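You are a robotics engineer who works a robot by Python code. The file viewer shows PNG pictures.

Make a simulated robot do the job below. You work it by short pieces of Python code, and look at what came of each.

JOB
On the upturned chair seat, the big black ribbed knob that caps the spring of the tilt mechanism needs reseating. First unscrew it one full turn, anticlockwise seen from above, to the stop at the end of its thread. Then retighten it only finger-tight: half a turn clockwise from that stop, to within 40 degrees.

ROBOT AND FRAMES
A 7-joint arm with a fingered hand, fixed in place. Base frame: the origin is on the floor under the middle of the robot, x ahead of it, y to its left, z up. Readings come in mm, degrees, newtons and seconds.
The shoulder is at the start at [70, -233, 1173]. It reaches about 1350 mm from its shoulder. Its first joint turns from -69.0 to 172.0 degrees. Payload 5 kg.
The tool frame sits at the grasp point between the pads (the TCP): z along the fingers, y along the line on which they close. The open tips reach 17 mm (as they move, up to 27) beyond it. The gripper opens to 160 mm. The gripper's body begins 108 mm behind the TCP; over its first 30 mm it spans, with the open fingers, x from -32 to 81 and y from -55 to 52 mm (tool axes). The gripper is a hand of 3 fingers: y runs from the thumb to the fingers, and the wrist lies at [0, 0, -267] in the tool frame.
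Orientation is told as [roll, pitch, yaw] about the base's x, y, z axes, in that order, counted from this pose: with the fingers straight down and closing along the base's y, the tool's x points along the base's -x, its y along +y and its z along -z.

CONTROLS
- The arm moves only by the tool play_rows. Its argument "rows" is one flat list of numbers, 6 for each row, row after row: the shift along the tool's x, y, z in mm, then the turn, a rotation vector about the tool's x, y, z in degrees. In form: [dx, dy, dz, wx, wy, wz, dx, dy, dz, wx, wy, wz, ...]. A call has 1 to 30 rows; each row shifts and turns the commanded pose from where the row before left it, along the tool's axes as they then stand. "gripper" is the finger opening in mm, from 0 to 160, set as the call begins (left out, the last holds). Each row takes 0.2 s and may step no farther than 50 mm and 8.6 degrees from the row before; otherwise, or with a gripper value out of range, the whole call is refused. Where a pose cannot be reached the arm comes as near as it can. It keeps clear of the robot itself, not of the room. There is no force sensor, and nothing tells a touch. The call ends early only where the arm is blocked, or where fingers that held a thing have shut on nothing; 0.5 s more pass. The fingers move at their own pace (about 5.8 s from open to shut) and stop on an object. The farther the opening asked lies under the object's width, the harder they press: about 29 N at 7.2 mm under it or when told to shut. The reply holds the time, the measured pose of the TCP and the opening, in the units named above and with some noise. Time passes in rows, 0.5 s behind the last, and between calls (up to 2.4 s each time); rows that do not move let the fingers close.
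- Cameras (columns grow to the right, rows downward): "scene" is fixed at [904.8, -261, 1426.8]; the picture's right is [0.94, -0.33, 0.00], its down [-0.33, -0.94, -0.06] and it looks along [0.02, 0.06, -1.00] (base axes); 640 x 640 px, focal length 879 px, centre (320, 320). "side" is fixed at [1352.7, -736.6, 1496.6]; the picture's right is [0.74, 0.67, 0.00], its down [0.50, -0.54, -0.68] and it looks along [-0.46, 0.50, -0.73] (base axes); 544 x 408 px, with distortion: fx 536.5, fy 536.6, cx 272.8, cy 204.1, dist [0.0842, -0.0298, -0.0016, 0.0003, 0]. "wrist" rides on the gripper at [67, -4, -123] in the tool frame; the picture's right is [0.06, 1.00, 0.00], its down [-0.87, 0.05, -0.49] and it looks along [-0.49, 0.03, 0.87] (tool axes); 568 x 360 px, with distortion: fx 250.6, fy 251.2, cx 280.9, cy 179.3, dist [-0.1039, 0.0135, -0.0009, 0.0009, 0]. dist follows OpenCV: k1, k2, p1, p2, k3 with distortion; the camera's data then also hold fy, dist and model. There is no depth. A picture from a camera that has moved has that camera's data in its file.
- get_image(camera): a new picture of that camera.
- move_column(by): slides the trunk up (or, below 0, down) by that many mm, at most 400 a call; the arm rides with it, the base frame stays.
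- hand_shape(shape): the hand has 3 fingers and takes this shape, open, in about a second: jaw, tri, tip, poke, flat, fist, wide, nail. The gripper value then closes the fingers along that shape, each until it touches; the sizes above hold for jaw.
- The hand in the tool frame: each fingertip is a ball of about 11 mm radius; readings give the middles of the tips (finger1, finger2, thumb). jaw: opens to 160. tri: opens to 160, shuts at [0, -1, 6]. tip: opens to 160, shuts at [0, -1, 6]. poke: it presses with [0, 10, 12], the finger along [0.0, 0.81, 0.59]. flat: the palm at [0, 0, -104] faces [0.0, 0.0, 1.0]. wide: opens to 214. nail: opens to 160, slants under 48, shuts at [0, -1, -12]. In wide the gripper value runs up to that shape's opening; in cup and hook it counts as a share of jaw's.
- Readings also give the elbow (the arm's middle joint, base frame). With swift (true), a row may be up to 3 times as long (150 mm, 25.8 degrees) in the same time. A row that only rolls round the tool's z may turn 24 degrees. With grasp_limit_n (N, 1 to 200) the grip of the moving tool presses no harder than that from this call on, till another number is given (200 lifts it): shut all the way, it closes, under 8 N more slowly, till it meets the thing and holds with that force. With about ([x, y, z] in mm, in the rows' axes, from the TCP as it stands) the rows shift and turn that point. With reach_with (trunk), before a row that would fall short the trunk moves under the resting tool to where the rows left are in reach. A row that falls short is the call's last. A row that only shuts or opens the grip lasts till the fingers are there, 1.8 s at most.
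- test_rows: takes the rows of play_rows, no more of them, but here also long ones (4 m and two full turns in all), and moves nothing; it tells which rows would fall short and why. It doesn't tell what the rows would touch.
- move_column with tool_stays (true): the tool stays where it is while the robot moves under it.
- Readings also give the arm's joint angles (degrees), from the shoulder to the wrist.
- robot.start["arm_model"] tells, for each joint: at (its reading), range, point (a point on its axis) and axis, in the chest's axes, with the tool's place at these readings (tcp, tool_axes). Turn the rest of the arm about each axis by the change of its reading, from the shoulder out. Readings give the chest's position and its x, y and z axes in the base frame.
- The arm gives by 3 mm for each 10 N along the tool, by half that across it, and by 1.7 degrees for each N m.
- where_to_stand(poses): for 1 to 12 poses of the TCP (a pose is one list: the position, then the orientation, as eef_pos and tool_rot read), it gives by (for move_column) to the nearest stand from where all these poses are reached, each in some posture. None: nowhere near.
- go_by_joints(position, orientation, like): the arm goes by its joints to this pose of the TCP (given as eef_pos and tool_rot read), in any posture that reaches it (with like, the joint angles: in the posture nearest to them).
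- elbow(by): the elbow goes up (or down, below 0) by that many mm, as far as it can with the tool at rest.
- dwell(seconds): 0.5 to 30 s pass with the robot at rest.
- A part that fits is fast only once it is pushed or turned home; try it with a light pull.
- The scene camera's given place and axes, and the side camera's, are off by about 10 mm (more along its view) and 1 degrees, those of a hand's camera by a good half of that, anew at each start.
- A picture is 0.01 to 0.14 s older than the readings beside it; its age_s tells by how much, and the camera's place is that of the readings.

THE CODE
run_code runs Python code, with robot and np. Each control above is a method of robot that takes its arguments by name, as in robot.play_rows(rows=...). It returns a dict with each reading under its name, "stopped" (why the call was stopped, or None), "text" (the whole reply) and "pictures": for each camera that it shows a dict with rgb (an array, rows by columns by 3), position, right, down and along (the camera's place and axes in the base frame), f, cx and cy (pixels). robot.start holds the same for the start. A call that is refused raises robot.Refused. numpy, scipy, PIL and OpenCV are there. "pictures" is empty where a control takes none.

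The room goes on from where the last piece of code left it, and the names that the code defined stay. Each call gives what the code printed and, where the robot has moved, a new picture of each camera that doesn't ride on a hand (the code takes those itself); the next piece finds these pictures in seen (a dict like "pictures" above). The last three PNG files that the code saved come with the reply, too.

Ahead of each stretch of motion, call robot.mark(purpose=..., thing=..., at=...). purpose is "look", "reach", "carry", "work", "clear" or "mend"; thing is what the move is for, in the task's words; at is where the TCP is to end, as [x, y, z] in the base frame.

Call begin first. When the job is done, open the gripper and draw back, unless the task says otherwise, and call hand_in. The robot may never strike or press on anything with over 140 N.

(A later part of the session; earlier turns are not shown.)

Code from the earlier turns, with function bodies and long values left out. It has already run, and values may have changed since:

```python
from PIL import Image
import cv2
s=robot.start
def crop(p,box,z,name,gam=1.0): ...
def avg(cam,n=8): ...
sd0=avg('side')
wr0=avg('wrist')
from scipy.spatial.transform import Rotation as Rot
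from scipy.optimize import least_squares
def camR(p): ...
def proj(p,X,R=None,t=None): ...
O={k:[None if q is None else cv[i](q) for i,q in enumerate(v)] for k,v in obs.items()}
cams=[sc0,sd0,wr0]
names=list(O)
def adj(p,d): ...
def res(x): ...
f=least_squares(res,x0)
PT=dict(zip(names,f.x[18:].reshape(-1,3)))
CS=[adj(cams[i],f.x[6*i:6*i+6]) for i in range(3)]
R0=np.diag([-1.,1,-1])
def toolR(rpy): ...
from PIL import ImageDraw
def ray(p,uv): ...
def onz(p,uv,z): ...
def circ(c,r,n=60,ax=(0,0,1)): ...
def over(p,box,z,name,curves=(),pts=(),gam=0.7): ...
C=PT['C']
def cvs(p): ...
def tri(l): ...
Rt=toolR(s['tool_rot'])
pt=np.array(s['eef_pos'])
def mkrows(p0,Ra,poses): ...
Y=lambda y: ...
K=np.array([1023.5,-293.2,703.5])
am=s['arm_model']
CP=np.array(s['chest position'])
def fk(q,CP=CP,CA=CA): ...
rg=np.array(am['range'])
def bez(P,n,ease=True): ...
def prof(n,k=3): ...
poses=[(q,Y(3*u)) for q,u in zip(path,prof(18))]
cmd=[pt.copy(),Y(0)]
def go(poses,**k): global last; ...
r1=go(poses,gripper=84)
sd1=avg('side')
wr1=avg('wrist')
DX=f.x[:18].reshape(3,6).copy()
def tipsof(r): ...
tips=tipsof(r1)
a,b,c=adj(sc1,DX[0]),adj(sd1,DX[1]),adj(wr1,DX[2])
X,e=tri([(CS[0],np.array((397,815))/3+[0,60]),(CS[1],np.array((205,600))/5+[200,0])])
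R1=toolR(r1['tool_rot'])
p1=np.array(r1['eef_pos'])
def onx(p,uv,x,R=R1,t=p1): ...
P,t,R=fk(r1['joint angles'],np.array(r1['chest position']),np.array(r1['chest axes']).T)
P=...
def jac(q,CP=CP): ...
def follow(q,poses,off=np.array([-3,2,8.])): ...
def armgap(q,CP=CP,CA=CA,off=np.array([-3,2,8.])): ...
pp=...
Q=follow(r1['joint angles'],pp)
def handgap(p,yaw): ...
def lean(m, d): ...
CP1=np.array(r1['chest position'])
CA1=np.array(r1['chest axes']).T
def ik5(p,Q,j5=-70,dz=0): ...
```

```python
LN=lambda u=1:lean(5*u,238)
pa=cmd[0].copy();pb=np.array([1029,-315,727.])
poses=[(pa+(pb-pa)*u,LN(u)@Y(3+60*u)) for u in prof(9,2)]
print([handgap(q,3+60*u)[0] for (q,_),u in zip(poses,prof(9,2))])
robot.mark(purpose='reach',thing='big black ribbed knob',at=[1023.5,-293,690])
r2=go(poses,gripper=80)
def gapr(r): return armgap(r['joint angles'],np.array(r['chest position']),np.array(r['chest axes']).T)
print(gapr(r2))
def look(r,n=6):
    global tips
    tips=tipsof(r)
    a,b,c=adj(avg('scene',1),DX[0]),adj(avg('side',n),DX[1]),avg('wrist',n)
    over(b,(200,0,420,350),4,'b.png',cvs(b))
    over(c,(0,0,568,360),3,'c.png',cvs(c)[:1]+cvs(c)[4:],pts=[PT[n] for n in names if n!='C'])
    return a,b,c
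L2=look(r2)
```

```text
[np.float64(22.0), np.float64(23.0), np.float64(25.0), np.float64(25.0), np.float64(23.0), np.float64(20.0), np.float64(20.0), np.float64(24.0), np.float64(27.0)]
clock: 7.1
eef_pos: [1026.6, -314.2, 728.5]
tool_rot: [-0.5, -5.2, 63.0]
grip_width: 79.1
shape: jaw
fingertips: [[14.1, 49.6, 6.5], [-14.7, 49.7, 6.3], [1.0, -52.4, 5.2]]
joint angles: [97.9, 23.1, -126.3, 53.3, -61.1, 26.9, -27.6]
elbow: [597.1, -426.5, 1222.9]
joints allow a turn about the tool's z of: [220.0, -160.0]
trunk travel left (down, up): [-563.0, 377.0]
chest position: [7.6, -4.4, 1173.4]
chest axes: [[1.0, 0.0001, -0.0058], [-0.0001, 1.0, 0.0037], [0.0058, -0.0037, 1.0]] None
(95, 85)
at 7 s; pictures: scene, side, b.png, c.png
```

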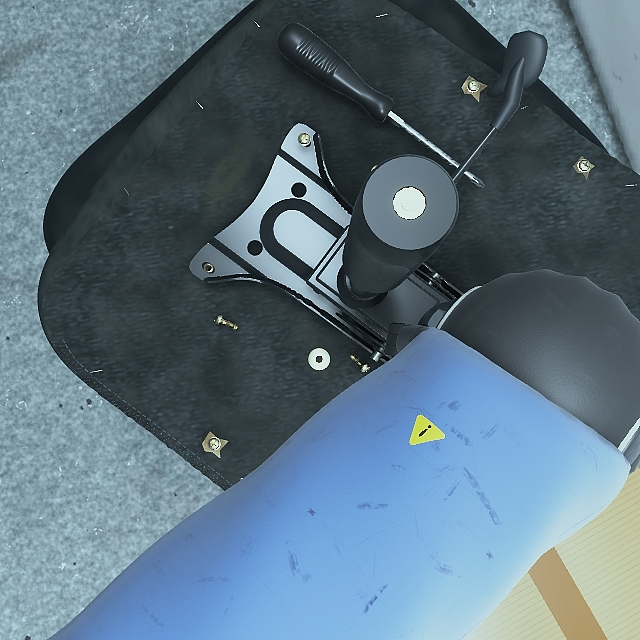

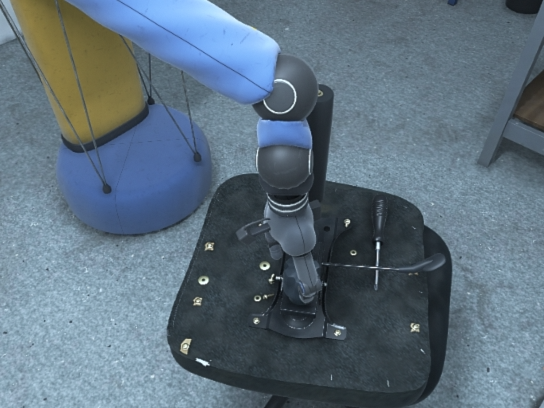

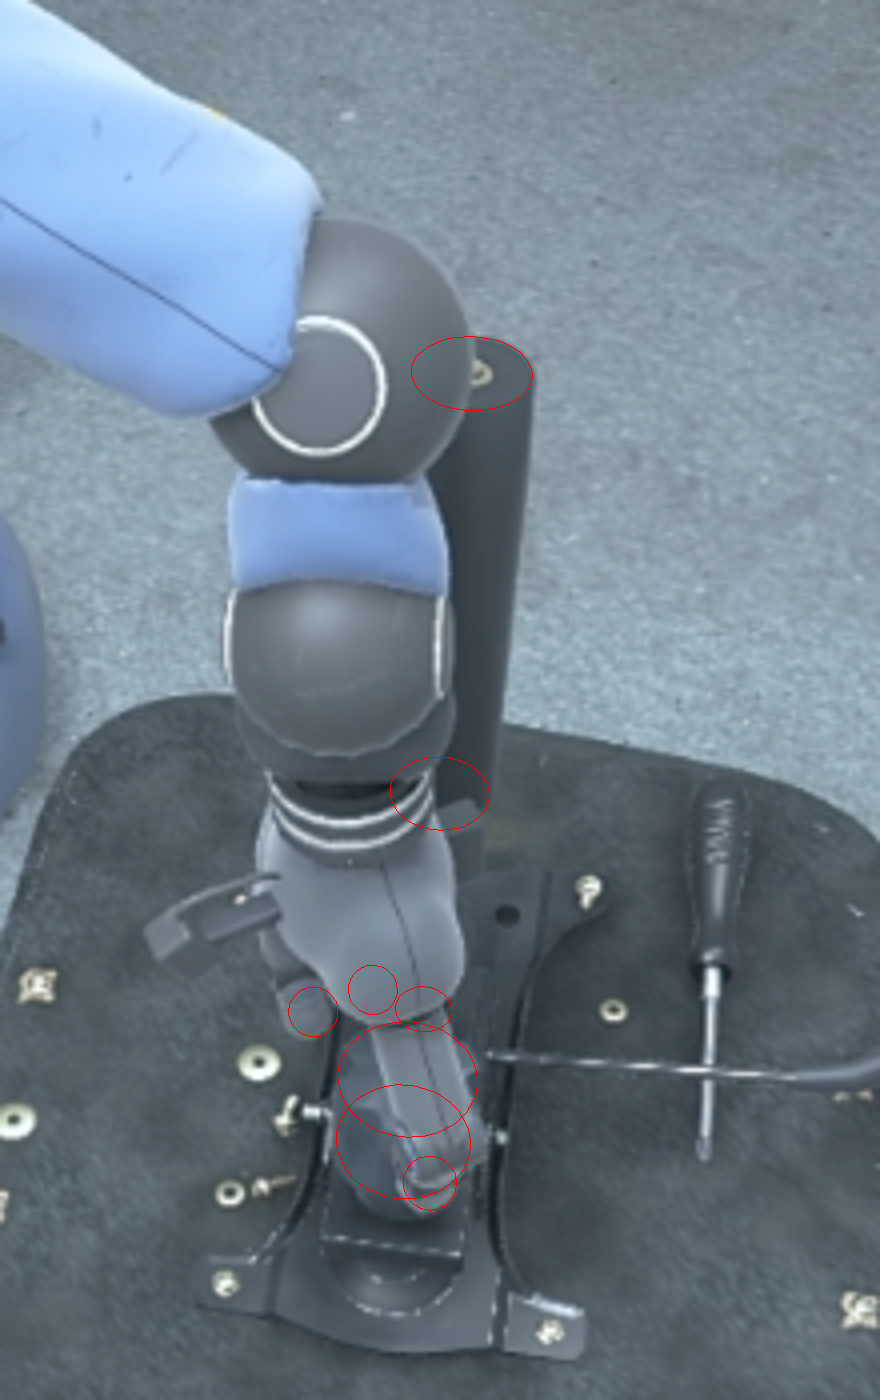

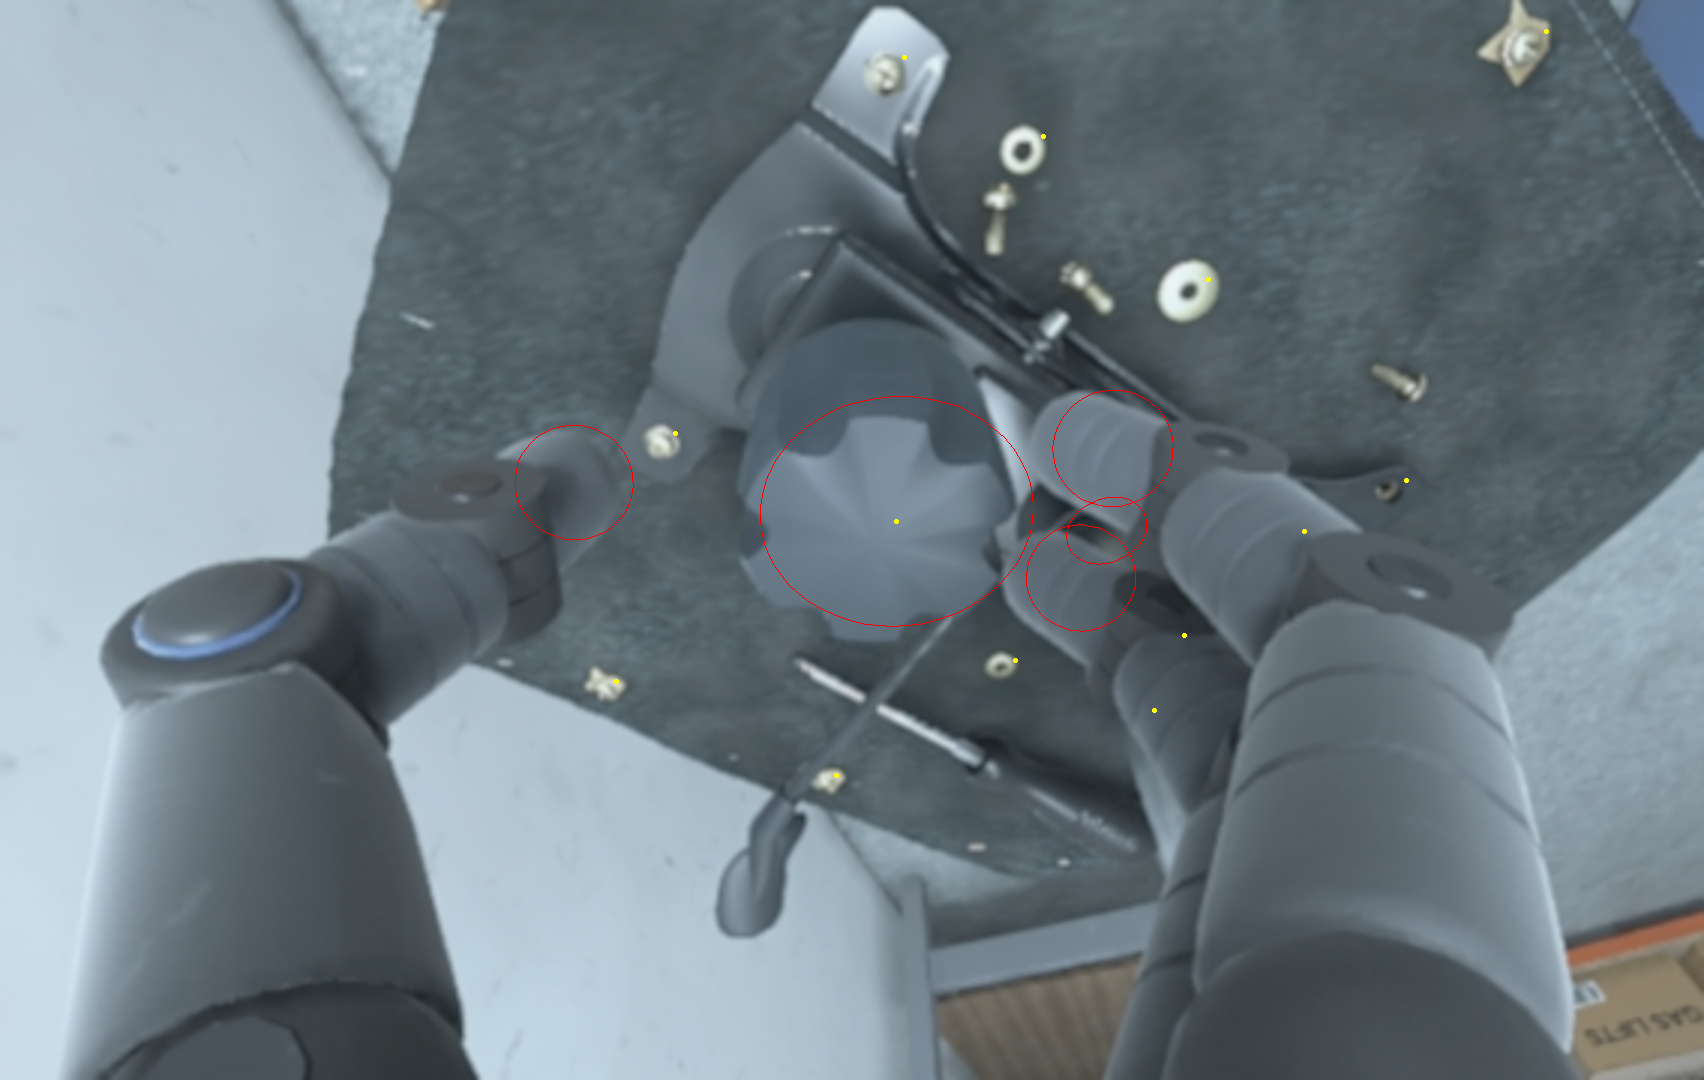

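```python
wr2=L2[2]
o1={'W3':(816,109),'S3':(700,199),'H2':(1430,193),'W4':(1324,386),'T4':(1066,721),'W1':(1033,2)}
o2={'S3':(884,74),'W3':(1022,150),'W1':(1188,291),'T1':(1524,46),'N1':(1387,490),'S2':(661,442),'T4':(605,686),'W4':(1000,665),'T5':(827,780),'K':(875,538)}
WV=[(wr0,s,{n:O[n][2] for n in names if O[n][2] is not None}),(wr1,r1,{n:np.array(v)/3 for n,v in o1.items()}),(wr2,r2,{n:np.array(v)/3 for n,v in o2.items()})]
def wadj(p,r,d,e=np.zeros(6)):
    T=toolR(r['tool_rot']); return adj(p,np.r_[T@d[:3]+e[:3],T@d[3:]+e[3:]])
tipobs=[(2,0,(1282,468)),(2,1,(1240,593)),(2,2,(364,482))]
def res2(x):
    r=[];P=x[36:].reshape(-1,3)
    for i in range(2):
        U=proj(adj(cams[i],x[6*i:6*i+6]),P)
        for j,n in enumerate(names):
            if O[n][i] is not None:r+=list((U[j]-O[n][i])/0.4)
        r+=list(x[6*i:6*i+3]/7)+list(x[6*i+3:6*i+6]/.6)
    r+=list(x[12:15]/3.5)+list(x[15:18]/.4)
    for k,(p,rr,ob) in enumerate(WV):
        e=x[18+6*k:24+6*k];c_=wadj(p,rr,x[12:18],e);U=proj(c_,P)
        for n,v in ob.items():r+=list((U[names.index(n)]-v)/0.5)
        r+=list(e[:3]/0.8)+list(e[3:]/0.25)
    U=proj(wadj(wr0,s,x[12:18]),tipsof(s))
    for _,j,v in tipobs:r+=list((U[j]-np.array(v)/3)/2.5)
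    U=proj(adj(sd0,x[6:12]),tipsof(s));r+=list((U-(np.array([(433,510),(490,538),(143,745)])/5+[200,0])).ravel()/1.0)
    U=proj(adj(sd0,x[6:12]),tipsof(r1));r+=list((U[:2]-(np.array([(610,770),(733,850)])/9+[235,160])).ravel()/1.0)
    return np.array(r)
f2=least_squares(res2,np.r_[f.x[:12],np.zeros(24),f.x[18:]]);print(f2.cost,len(f2.fun));print(f2.x[:36].reshape(-1,6))
PT2=dict(zip(names,f2.x[36:].reshape(-1,3)));sg=np.sqrt(np.diag(np.linalg.inv(f2.jac.T@f2.jac)))[36:].reshape(-1,3)
for n in('K','C','W1','T4','T1'):print(n,PT2[n],sg[names.index(n)])
for j3 in(-105,-115,-126,-133,-140):
    def r_(q):
        P,t,R=fk(q,CP1,CA1);return np.r_[t-[K[0]-3,K[1]+2,690+8],500*Rot.from_matrix(R.T@LN()@Y(63)).as_rotvec(),q[2]-j3]
    g=least_squares(r_,r2['joint angles'],bounds=rg.T);print(g.x,fk(g.x,CP1,CA1)[0][3],armgap(g.x,CP1,CA1))
print(fk(r2['joint angles'],CP1,CA1)[1],cmd[0],Rot.from_matrix(cmd[1]@R0).as_euler('xyz',degrees=True))
```

```text
23.524633935533398 180
[[ 1.18 -6.46 -3.04 -0.99  0.05 -0.25]
 [ 5.74  5.22 -0.16 -0.74 -0.77  0.14]
 [ 1.17  2.1  -1.56 -0.26 -0.15 -0.33]
 [ 0.27  0.02 -0.05  0.03 -0.03  0.08]
 [-0.1   0.12  0.97  0.25 -0.02  0.07]
 [-0.8  -0.3  -0.78 -0.08  0.05  0.08]]
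K [1025.21 -291.13  704.09] [0.85 0.92 1.41]
C [ 972.08 -212.72 1016.87] [1.31 1.73 1.93]
W1 [ 910.05 -266.75  578.81] [1.01 1.02 1.75]
T4 [1214.78 -177.13  579.98] [1.41 1.33 2.02]
T1 [ 788.62 -309.12  580.87] [1.18 1.14 1.79]
[  88.03   23.96 -105.     47.75  -72.64   11.85  -37.11] [ 599.09 -428.09 1145.18] (76, 70)
[  91.53   23.29 -115.     50.2   -67.     18.76  -32.3 ] [ 601.35 -423.97 1171.32] (66, 62)
[  95.39   21.98 -126.     53.03  -59.45   25.69  -25.94] [ 603.72 -415.22 1201.06] (57, 55)
[  97.79   20.8  -133.     54.86  -53.75   29.65  -21.22] [ 605.13 -407.   1220.14] (53, 51)
[ 100.09   19.34 -140.     56.66  -47.29   33.18  -15.93] [ 606.49 -396.47 1238.9 ] (51, 49)
[1025.41 -310.58  736.28] [1029. -315.  727.] [-0.44 -4.98 63.02]
at 7 s; pictures: none, as the robot has not moved
```

```python
PT=PT2;K=PT['K'].copy();C=PT['C'].copy();DX=f2.x[:18].reshape(3,6).copy()
T=np.array([K[0]-1.0,K[1]-0.8,692.5])
robot.mark(purpose='reach',thing='big black ribbed knob',at=[float(v) for v in T])
re=robot.elbow(by=-55);print(re['text'],gapr(re))
cmd[0]=cmd[0]+[-2,1.1,1.1];print(cmd[0]-re['eef_pos'])
if np.linalg.norm(cmd[0]-re['eef_pos'])<3.5:
    pa=cmd[0].copy()
    path=bez([pa,pa+[-2,14,-3],T+[0,0,24],T],8)
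    r3=go([(q,LN()@Y(63)) for q in path]);print(gapr(r3),T)
def look(r,n=6):
    global tips
    tips=tipsof(r)
    a,b,c=adj(avg('scene',1),DX[0]),adj(avg('side',n),DX[1]),wadj(avg('wrist',n),r,DX[2])
    over(b,(200,0,420,350),4,'b.png',cvs(b)[5:])
    over(c,(0,0,568,360),3,'c.png',cvs(c)[:1],pts=[PT[n] for n in names if n!='C'])
    return a,b,c
L3=look(last)
```

```text
clock: 8.3
eef_pos: [1026.1, -314.9, 727.6]
tool_rot: [-0.4, -5.1, 63.0]
grip_width: 79.3
shape: jaw
fingertips: [[14.1, 49.6, 6.5], [-14.7, 49.7, 6.3], [1.0, -52.4, 5.2]]
joint angles: [90.2, 25.2, -104.9, 48.0, -74.3, 12.5, -38.4]
elbow: [594.2, -439.0, 1169.2]
trunk travel left (down, up): [-563.0, 377.0]
chest position: [7.5, -3.5, 1174.5]
chest axes: [[1.0, 0.0, -0.0059], [0.0001, 1.0, 0.0037], [0.0059, -0.0037, 1.0]] (114, 95)
[0.9 1.  0.5]
clock: 10.4
eef_pos: [1026.1, -292.0, 692.1]
tool_rot: [-0.4, -5.1, 63.0]
grip_width: 79.3
shape: jaw
fingertips: [[14.1, 49.6, 6.5], [-14.7, 49.7, 6.3], [1.0, -52.4, 5.2]]
joint angles: [87.8, 23.9, -104.6, 47.8, -72.4, 11.2, -37.0]
elbow: [597.6, -425.1, 1145.7]
joints allow a turn about the tool's z of: [220.0, -160.0]
trunk travel left (down, up): [-563.0, 377.0]
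chest position: [7.5, -3.4, 1174.8]
chest axes: [[1.0, 0.0001, -0.0058], [-0.0001, 1.0, 0.0037], [0.0058, -0.0037, 1.0]] None
(75, 69) [1024.21 -291.93  692.5 ]
at 10 s; pictures: scene, side, b.png, c.png
```

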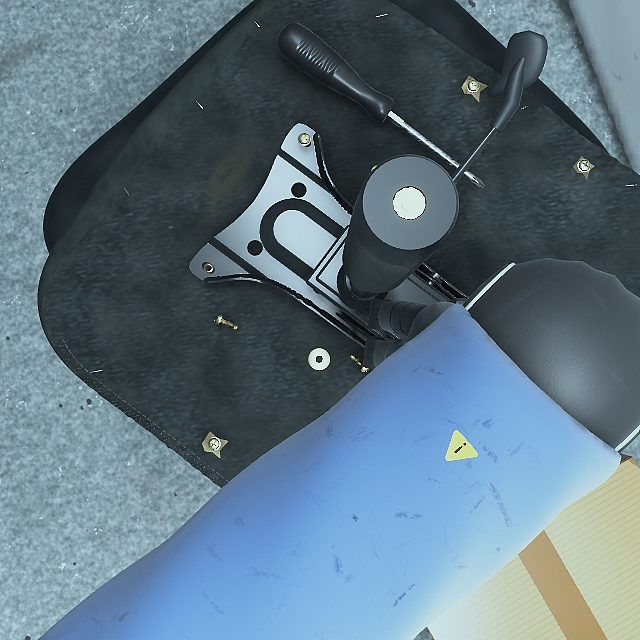

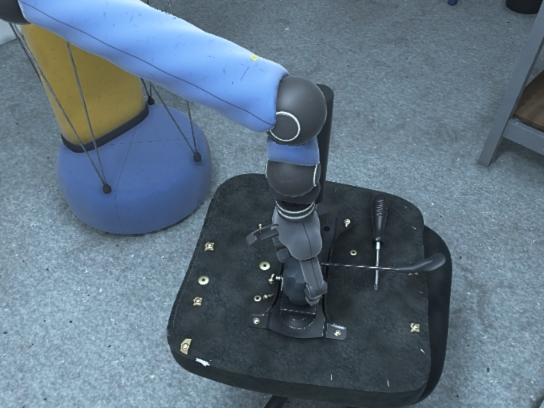

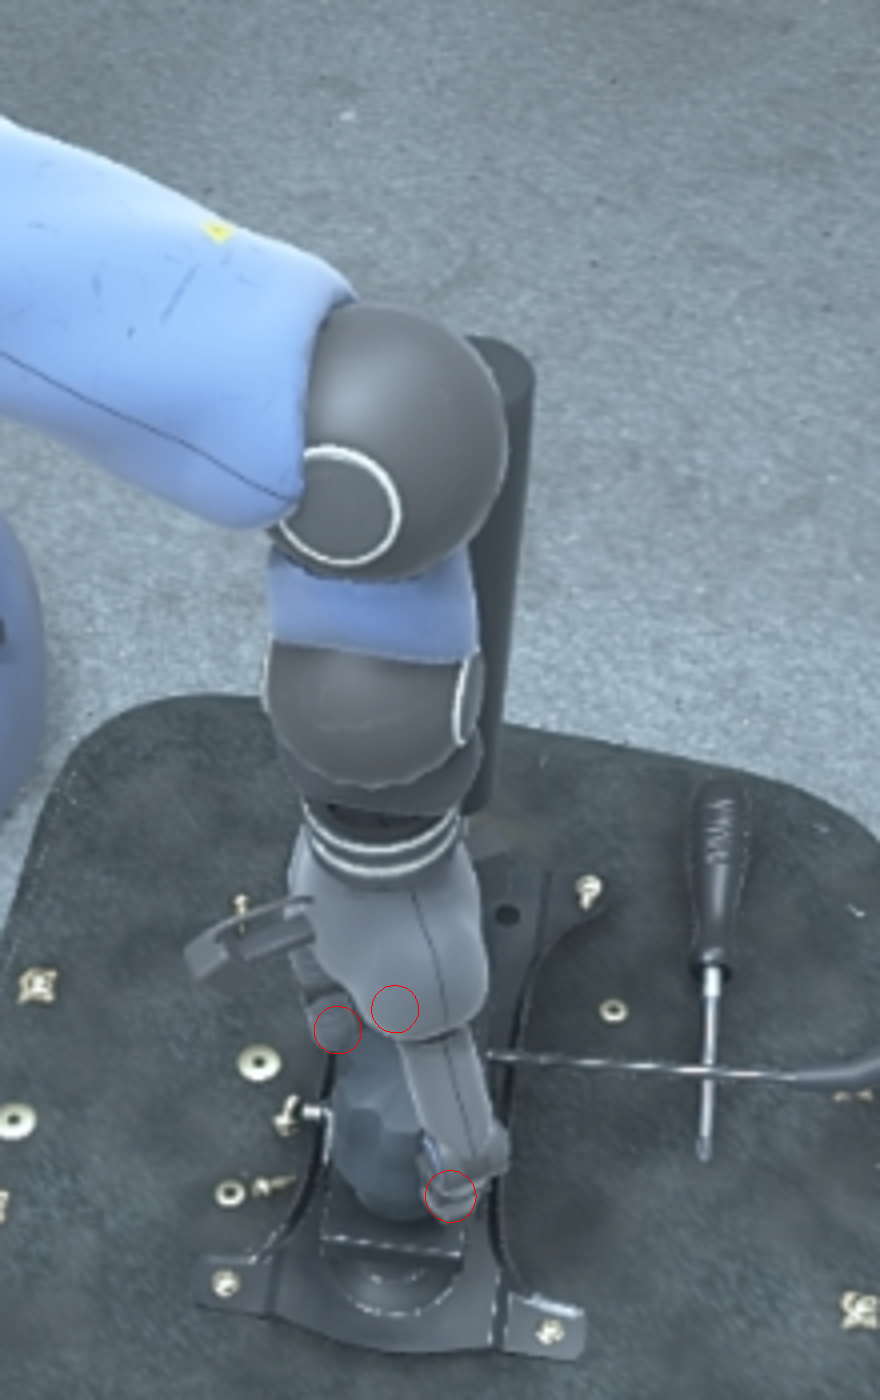

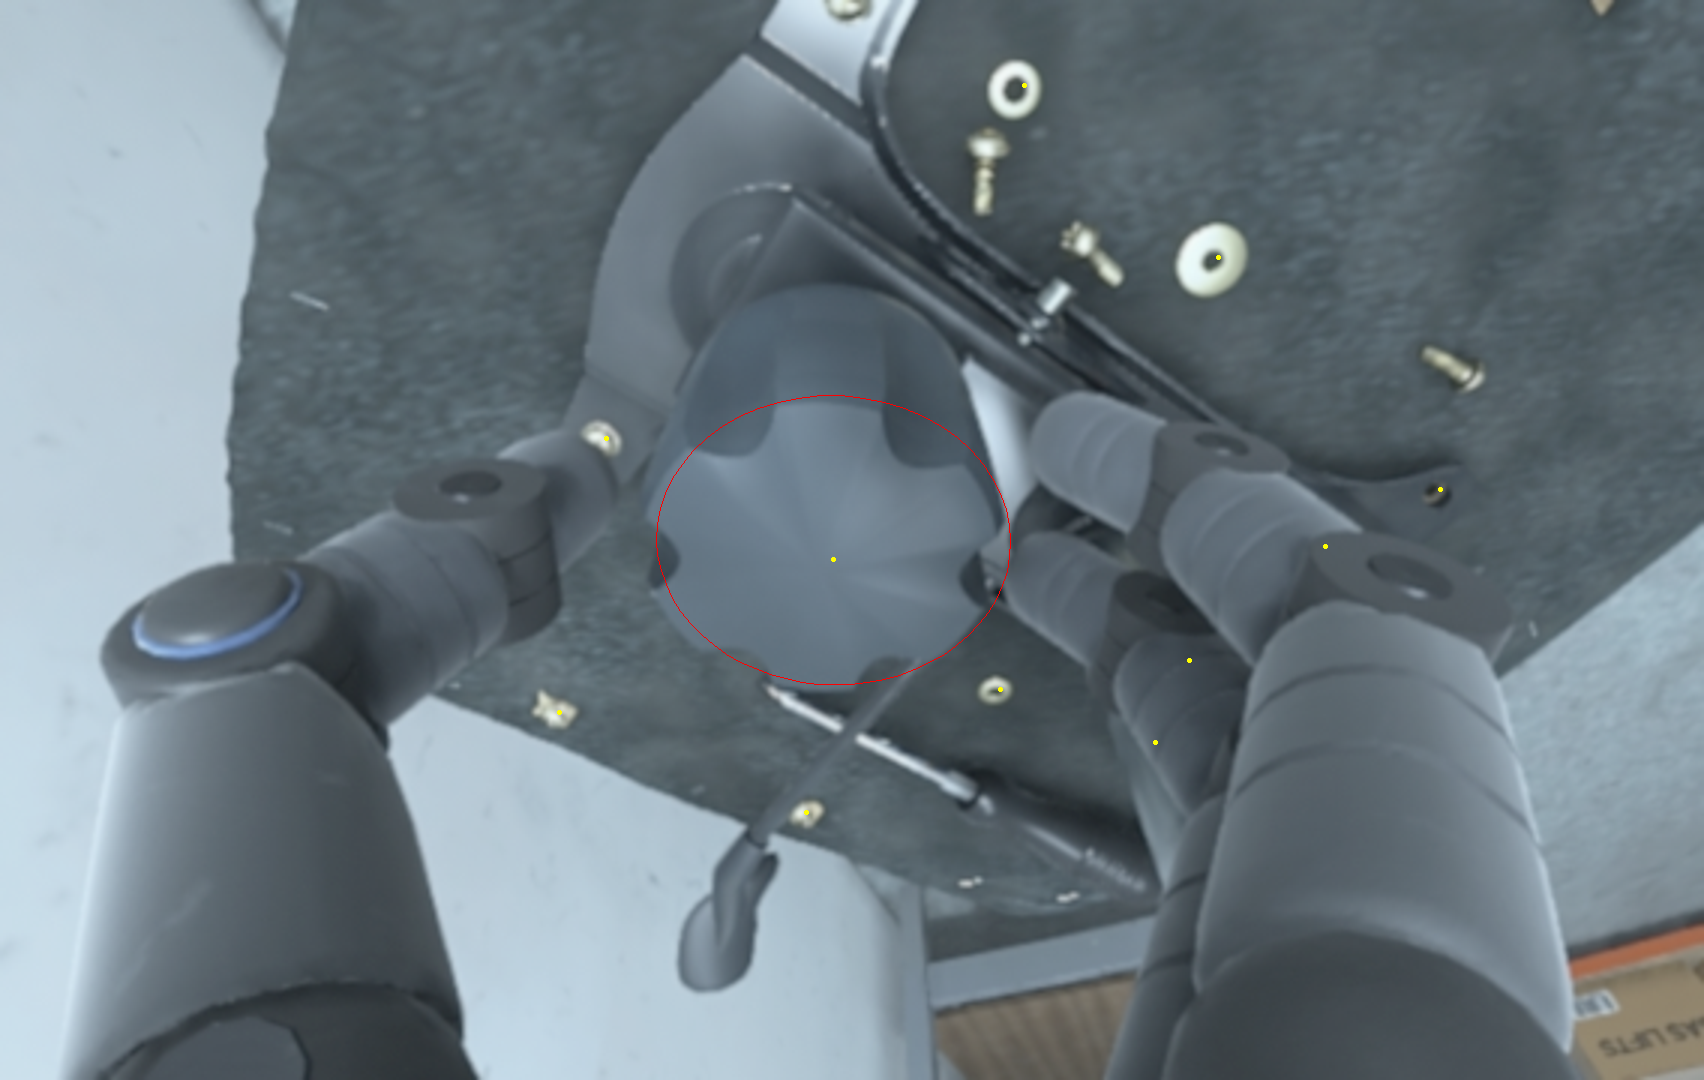

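```python
from scipy import ndimage as ndi
from scipy.optimize import minimize
def outline():
    P=[];N=[]
    for k in range(6):
        Rk=Rot.from_euler('z',60*k,degrees=True).as_matrix()[:2,:2]
        rg_=8.9;c0=25.1+rg_
        for t in np.radians(np.linspace(-58,58,13)):
            P.append(Rk@[c0-rg_*np.cos(t),rg_*np.sin(t)]);N.append(Rk@[np.cos(t),-np.sin(t)])
        for t in np.radians(np.linspace(18,42,7)):
            P.append(Rk@[31.4*np.cos(t),31.4*np.sin(t)]);N.append(Rk@[np.cos(t),np.sin(t)])
    return np.array(P),np.array(N)
OP,ON=outline()
def knobang(c,z=None,name='a.png',S=8,H=50):
    z=K[2] if z is None else z
    g=(np.arange(2*H*S)+.5)/S-H;XX,YY=np.meshgrid(g,-g)
    U=proj(c,np.c_[XX.ravel()+K[0],YY.ravel()+K[1],np.full(XX.size,z)])-.5
    im=cv2.remap(c['rgb'].astype(np.float32),U[:,0].reshape(XX.shape).astype(np.float32),U[:,1].reshape(XX.shape).astype(np.float32),cv2.INTER_CUBIC)
    G=ndi.gaussian_filter(im.mean(2),3);gy,gx=np.gradient(G);gy=-gy
    def pts(x):
        t=np.radians(x[2]);R=np.array([[np.cos(t),-np.sin(t)],[np.sin(t),np.cos(t)]]);return OP@R.T*(1+(x[3]/31 if len(x)>3 else 0))+x[:2],ON@R.T
    def sc_(x):
        P,N=pts(x);ij=[(H-P[:,1])*S-.5,(P[:,0]+H)*S-.5]
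        return -np.mean(np.sqrt(np.abs(ndi.map_coordinates(gx,ij,order=1)*N[:,0]+ndi.map_coordinates(gy,ij,order=1)*N[:,1])))
    best=min((np.array([dx,dy,t],float) for dx in range(-4,5) for dy in range(-4,5) for t in range(3,63,2)),key=sc_)
    x0=np.r_[best,0];x=minimize(sc_,x0,method='Nelder-Mead',options=dict(initial_simplex=np.r_[[x0],x0+np.eye(4)*.6])).x
    I=Image.fromarray(np.clip((im-30)*2,0,255).astype(np.uint8));d=ImageDraw.Draw(I)
    for p in pts(x)[0]:u,v=(p[0]+H)*S,(H-p[1])*S;d.ellipse([u-1.5,v-1.5,u+1.5,v+1.5],fill=(255,0,0))
    I.save(name);print('knob dx,dy,groove angle mod 60,dr',x,round(sc_(x),2));return x
knobang(L3[2])
robot.mark(purpose='reach',thing='big black ribbed knob',at=[float(v) for v in T])
r4=go([(T,LN()@Y(63))],gripper=42)
L4=look(last);knobang(L4[2])
```

```text
knob dx,dy,groove angle mod 60,dr [ 2.78  0.51 33.32  0.12] -1.48
clock: 11.5
eef_pos: [1026.8, -292.5, 691.5]
tool_rot: [-0.5, -5.1, 62.9]
grip_width: 56.6
shape: jaw
fingertips: [[14.7, 37.7, 5.5], [-15.5, 39.5, 5.7], [0.5, -39.7, 4.7]]
joint angles: [87.8, 23.9, -104.6, 47.8, -72.4, 11.2, -37.0]
elbow: [598.4, -427.8, 1144.2]
joints allow a turn about the tool's z of: [220.0, -160.0]
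trunk travel left (down, up): [-563.0, 377.0]
chest position: [8.5, -3.8, 1174.2]
chest axes: [[1.0, 0.0001, -0.0064], [0.0, 1.0, 0.0037], [0.0064, -0.0037, 1.0]] None
knob dx,dy,groove angle mod 60,dr [ 1.45  0.93 33.11  0.34] -1.51
at 12 s; pictures: scene, side, b.png, c.png, a.png
```

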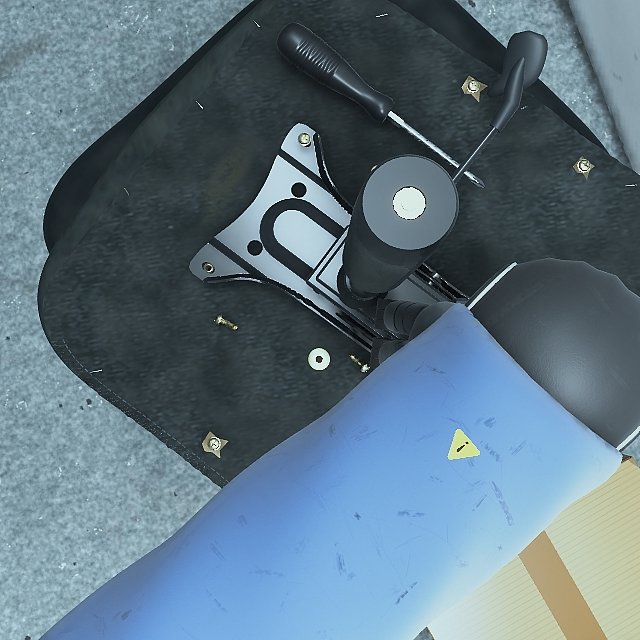

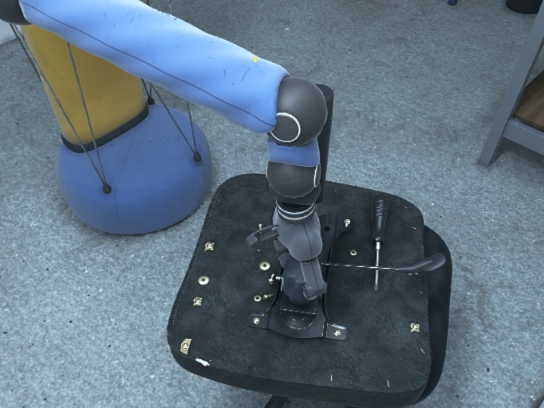

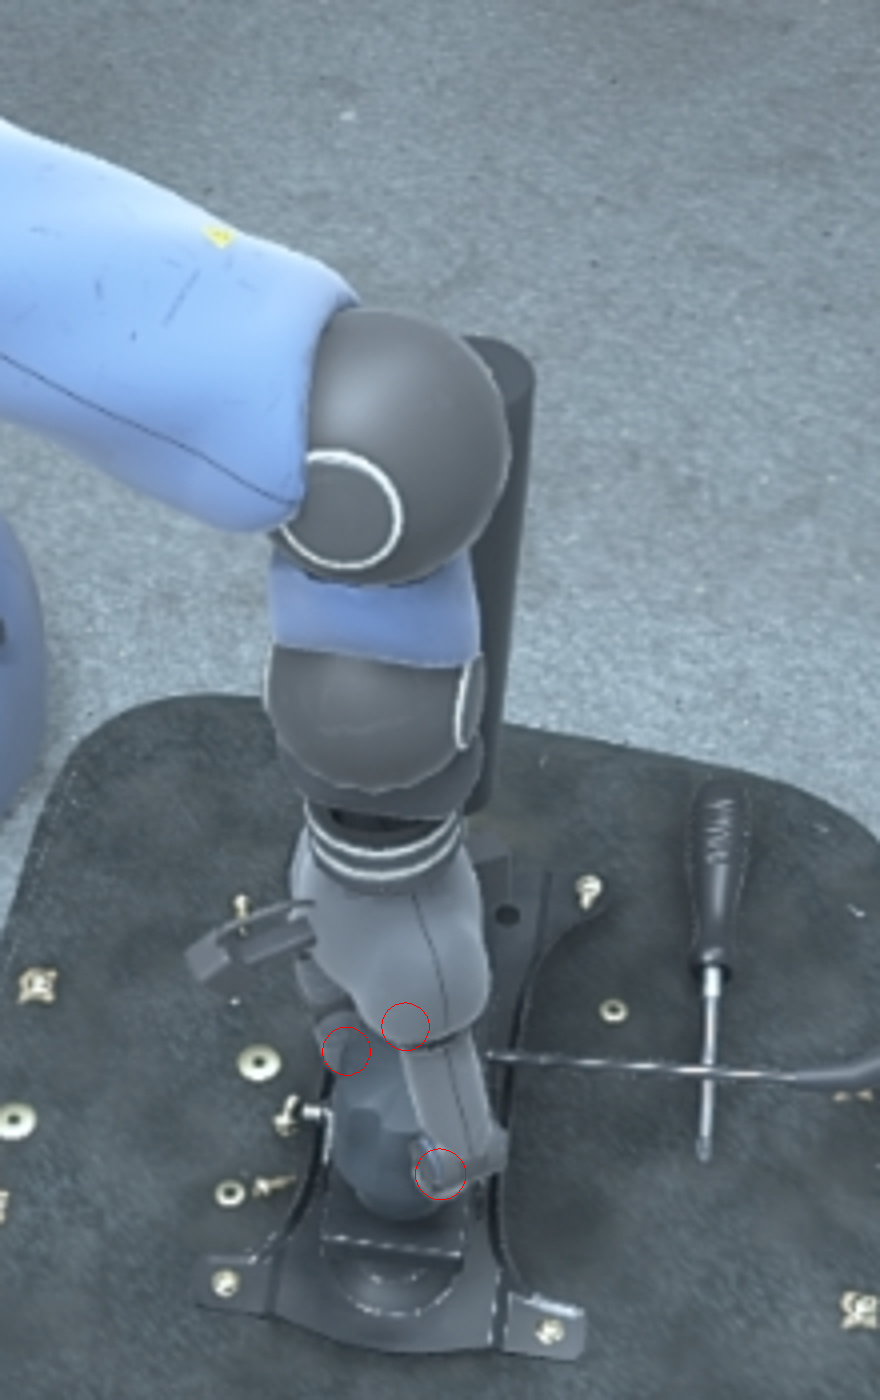

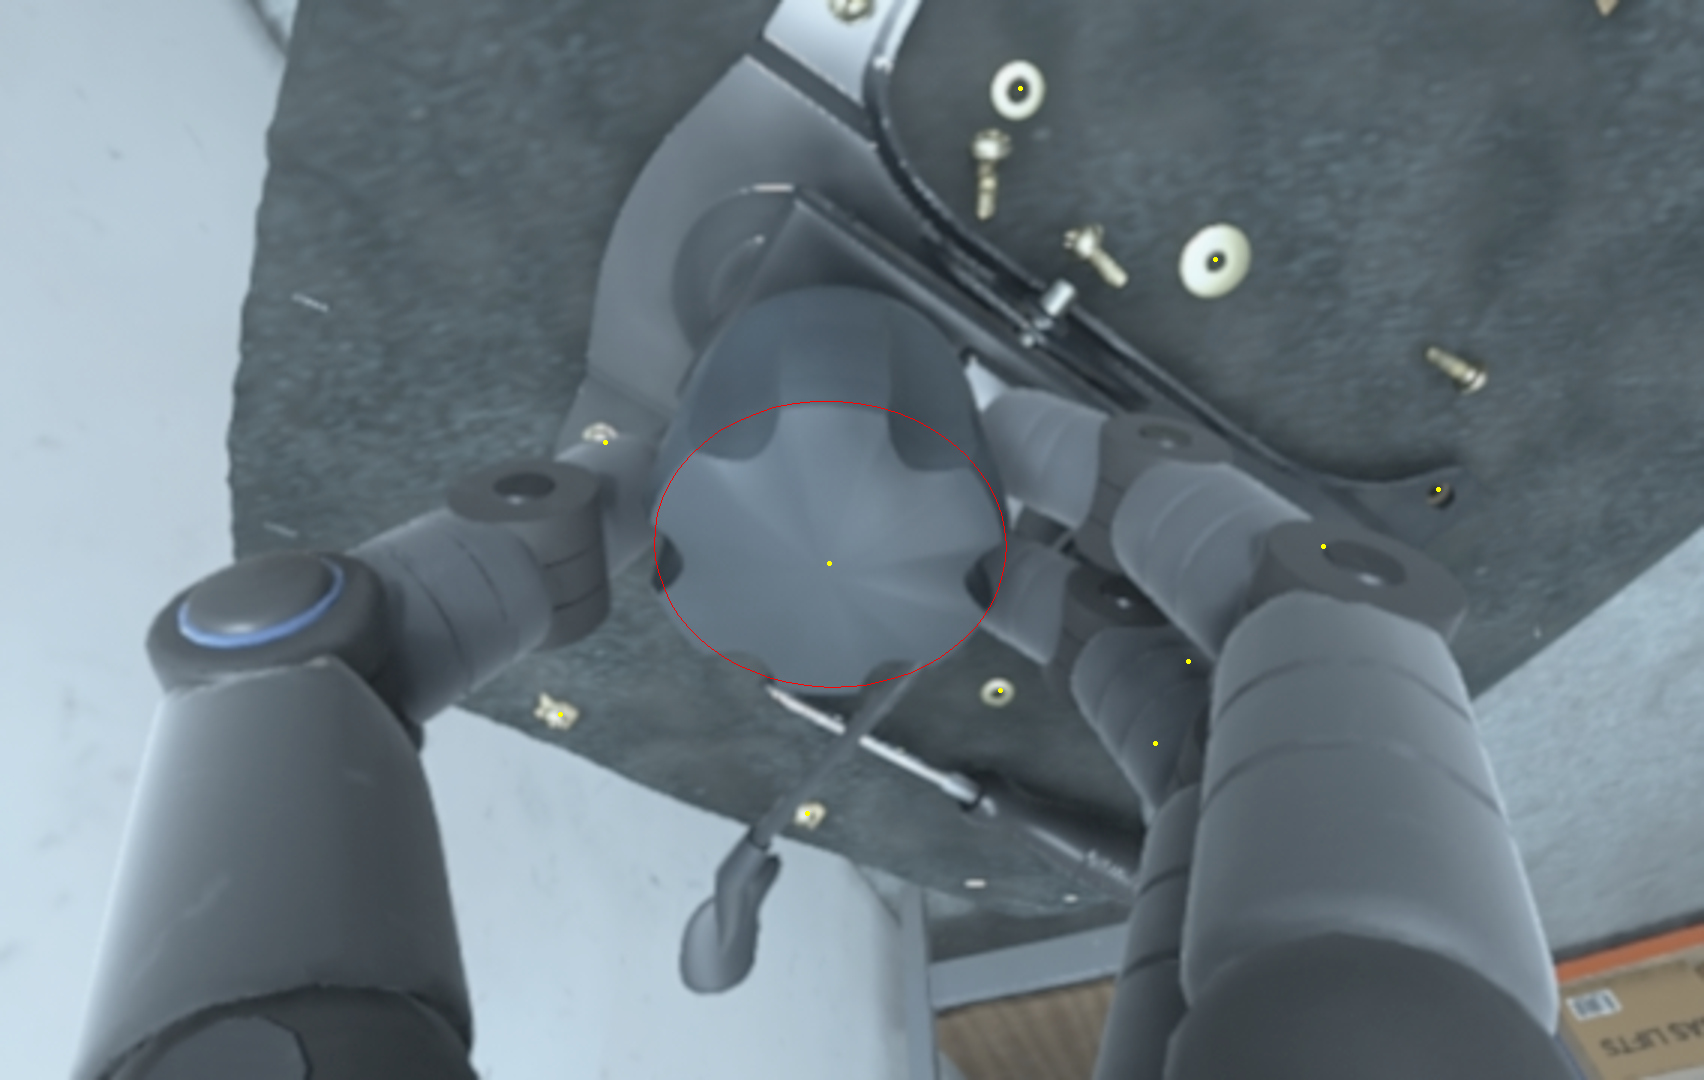

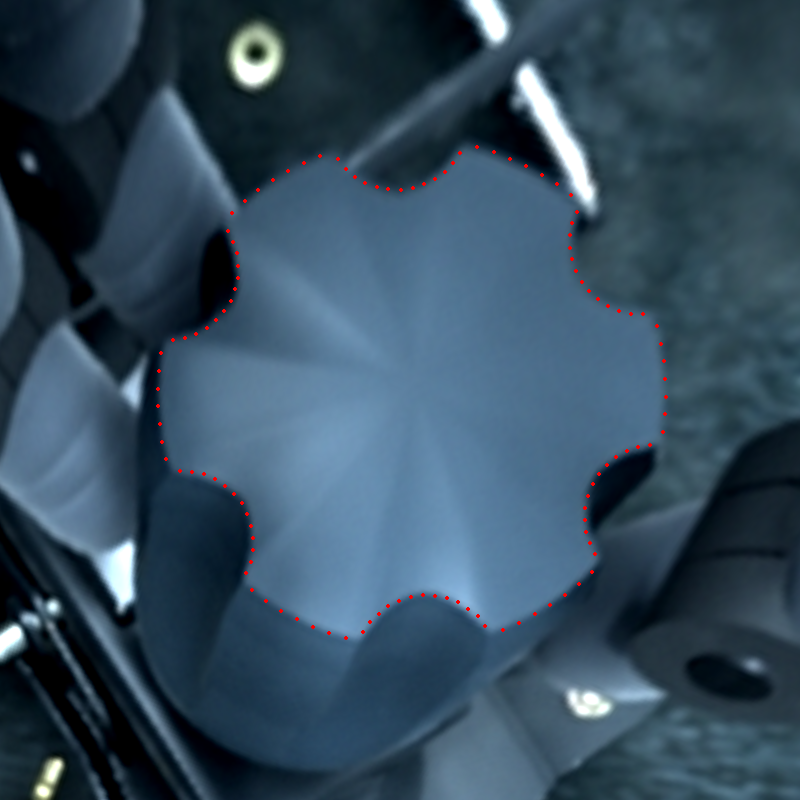

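```python
yaw=63.
def turn(to,n,k=2,**kw):
    global yaw
    r=go([(T,LN()@Y(yaw+(to-yaw)*u)) for u in prof(n,k)],**kw);yaw=to;print('gap',gapr(r));return r
def myaw(r):
    M=LN().T@toolR(r['tool_rot'])@R0;return np.degrees(np.arctan2(M[1,0],M[0,0]))%360
robot.mark(purpose='work',thing='big black ribbed knob',at=[float(v) for v in T])
r5=turn(103,5)
L5=look(last);x=knobang(L5[2]);print(myaw(last),'lag',(myaw(last)-30-x[2]+30)%60-30)
```

```text
clock: 13.0
eef_pos: [1025.2, -291.5, 691.7]
tool_rot: [-2.4, -4.0, 102.8]
grip_width: 56.2
shape: jaw
fingertips: [[14.3, 36.6, 5.7], [-14.7, 36.4, 6.0], [-0.1, -40.7, 4.7]]
joint angles: [90.6, 22.3, -113.3, 47.6, -69.1, 18.6, -74.0]
elbow: [602.6, -412.9, 1165.8]
joints allow a turn about the tool's z of: [260.0, -120.0]
trunk travel left (down, up): [-563.0, 377.0]
chest position: [8.8, -3.6, 1174.2]
chest axes: [[1.0, -0.0001, -0.0067], [0.0001, 1.0, 0.0035], [0.0067, -0.0035, 1.0]] None
gap (67, 63)
knob dx,dy,groove angle mod 60,dr [ 2.26  0.08 12.85 -0.2 ] -1.5
102.6632892059091 lag -0.18762603307690995
at 13 s; pictures: scene, side, b.png, c.png, a.png
```

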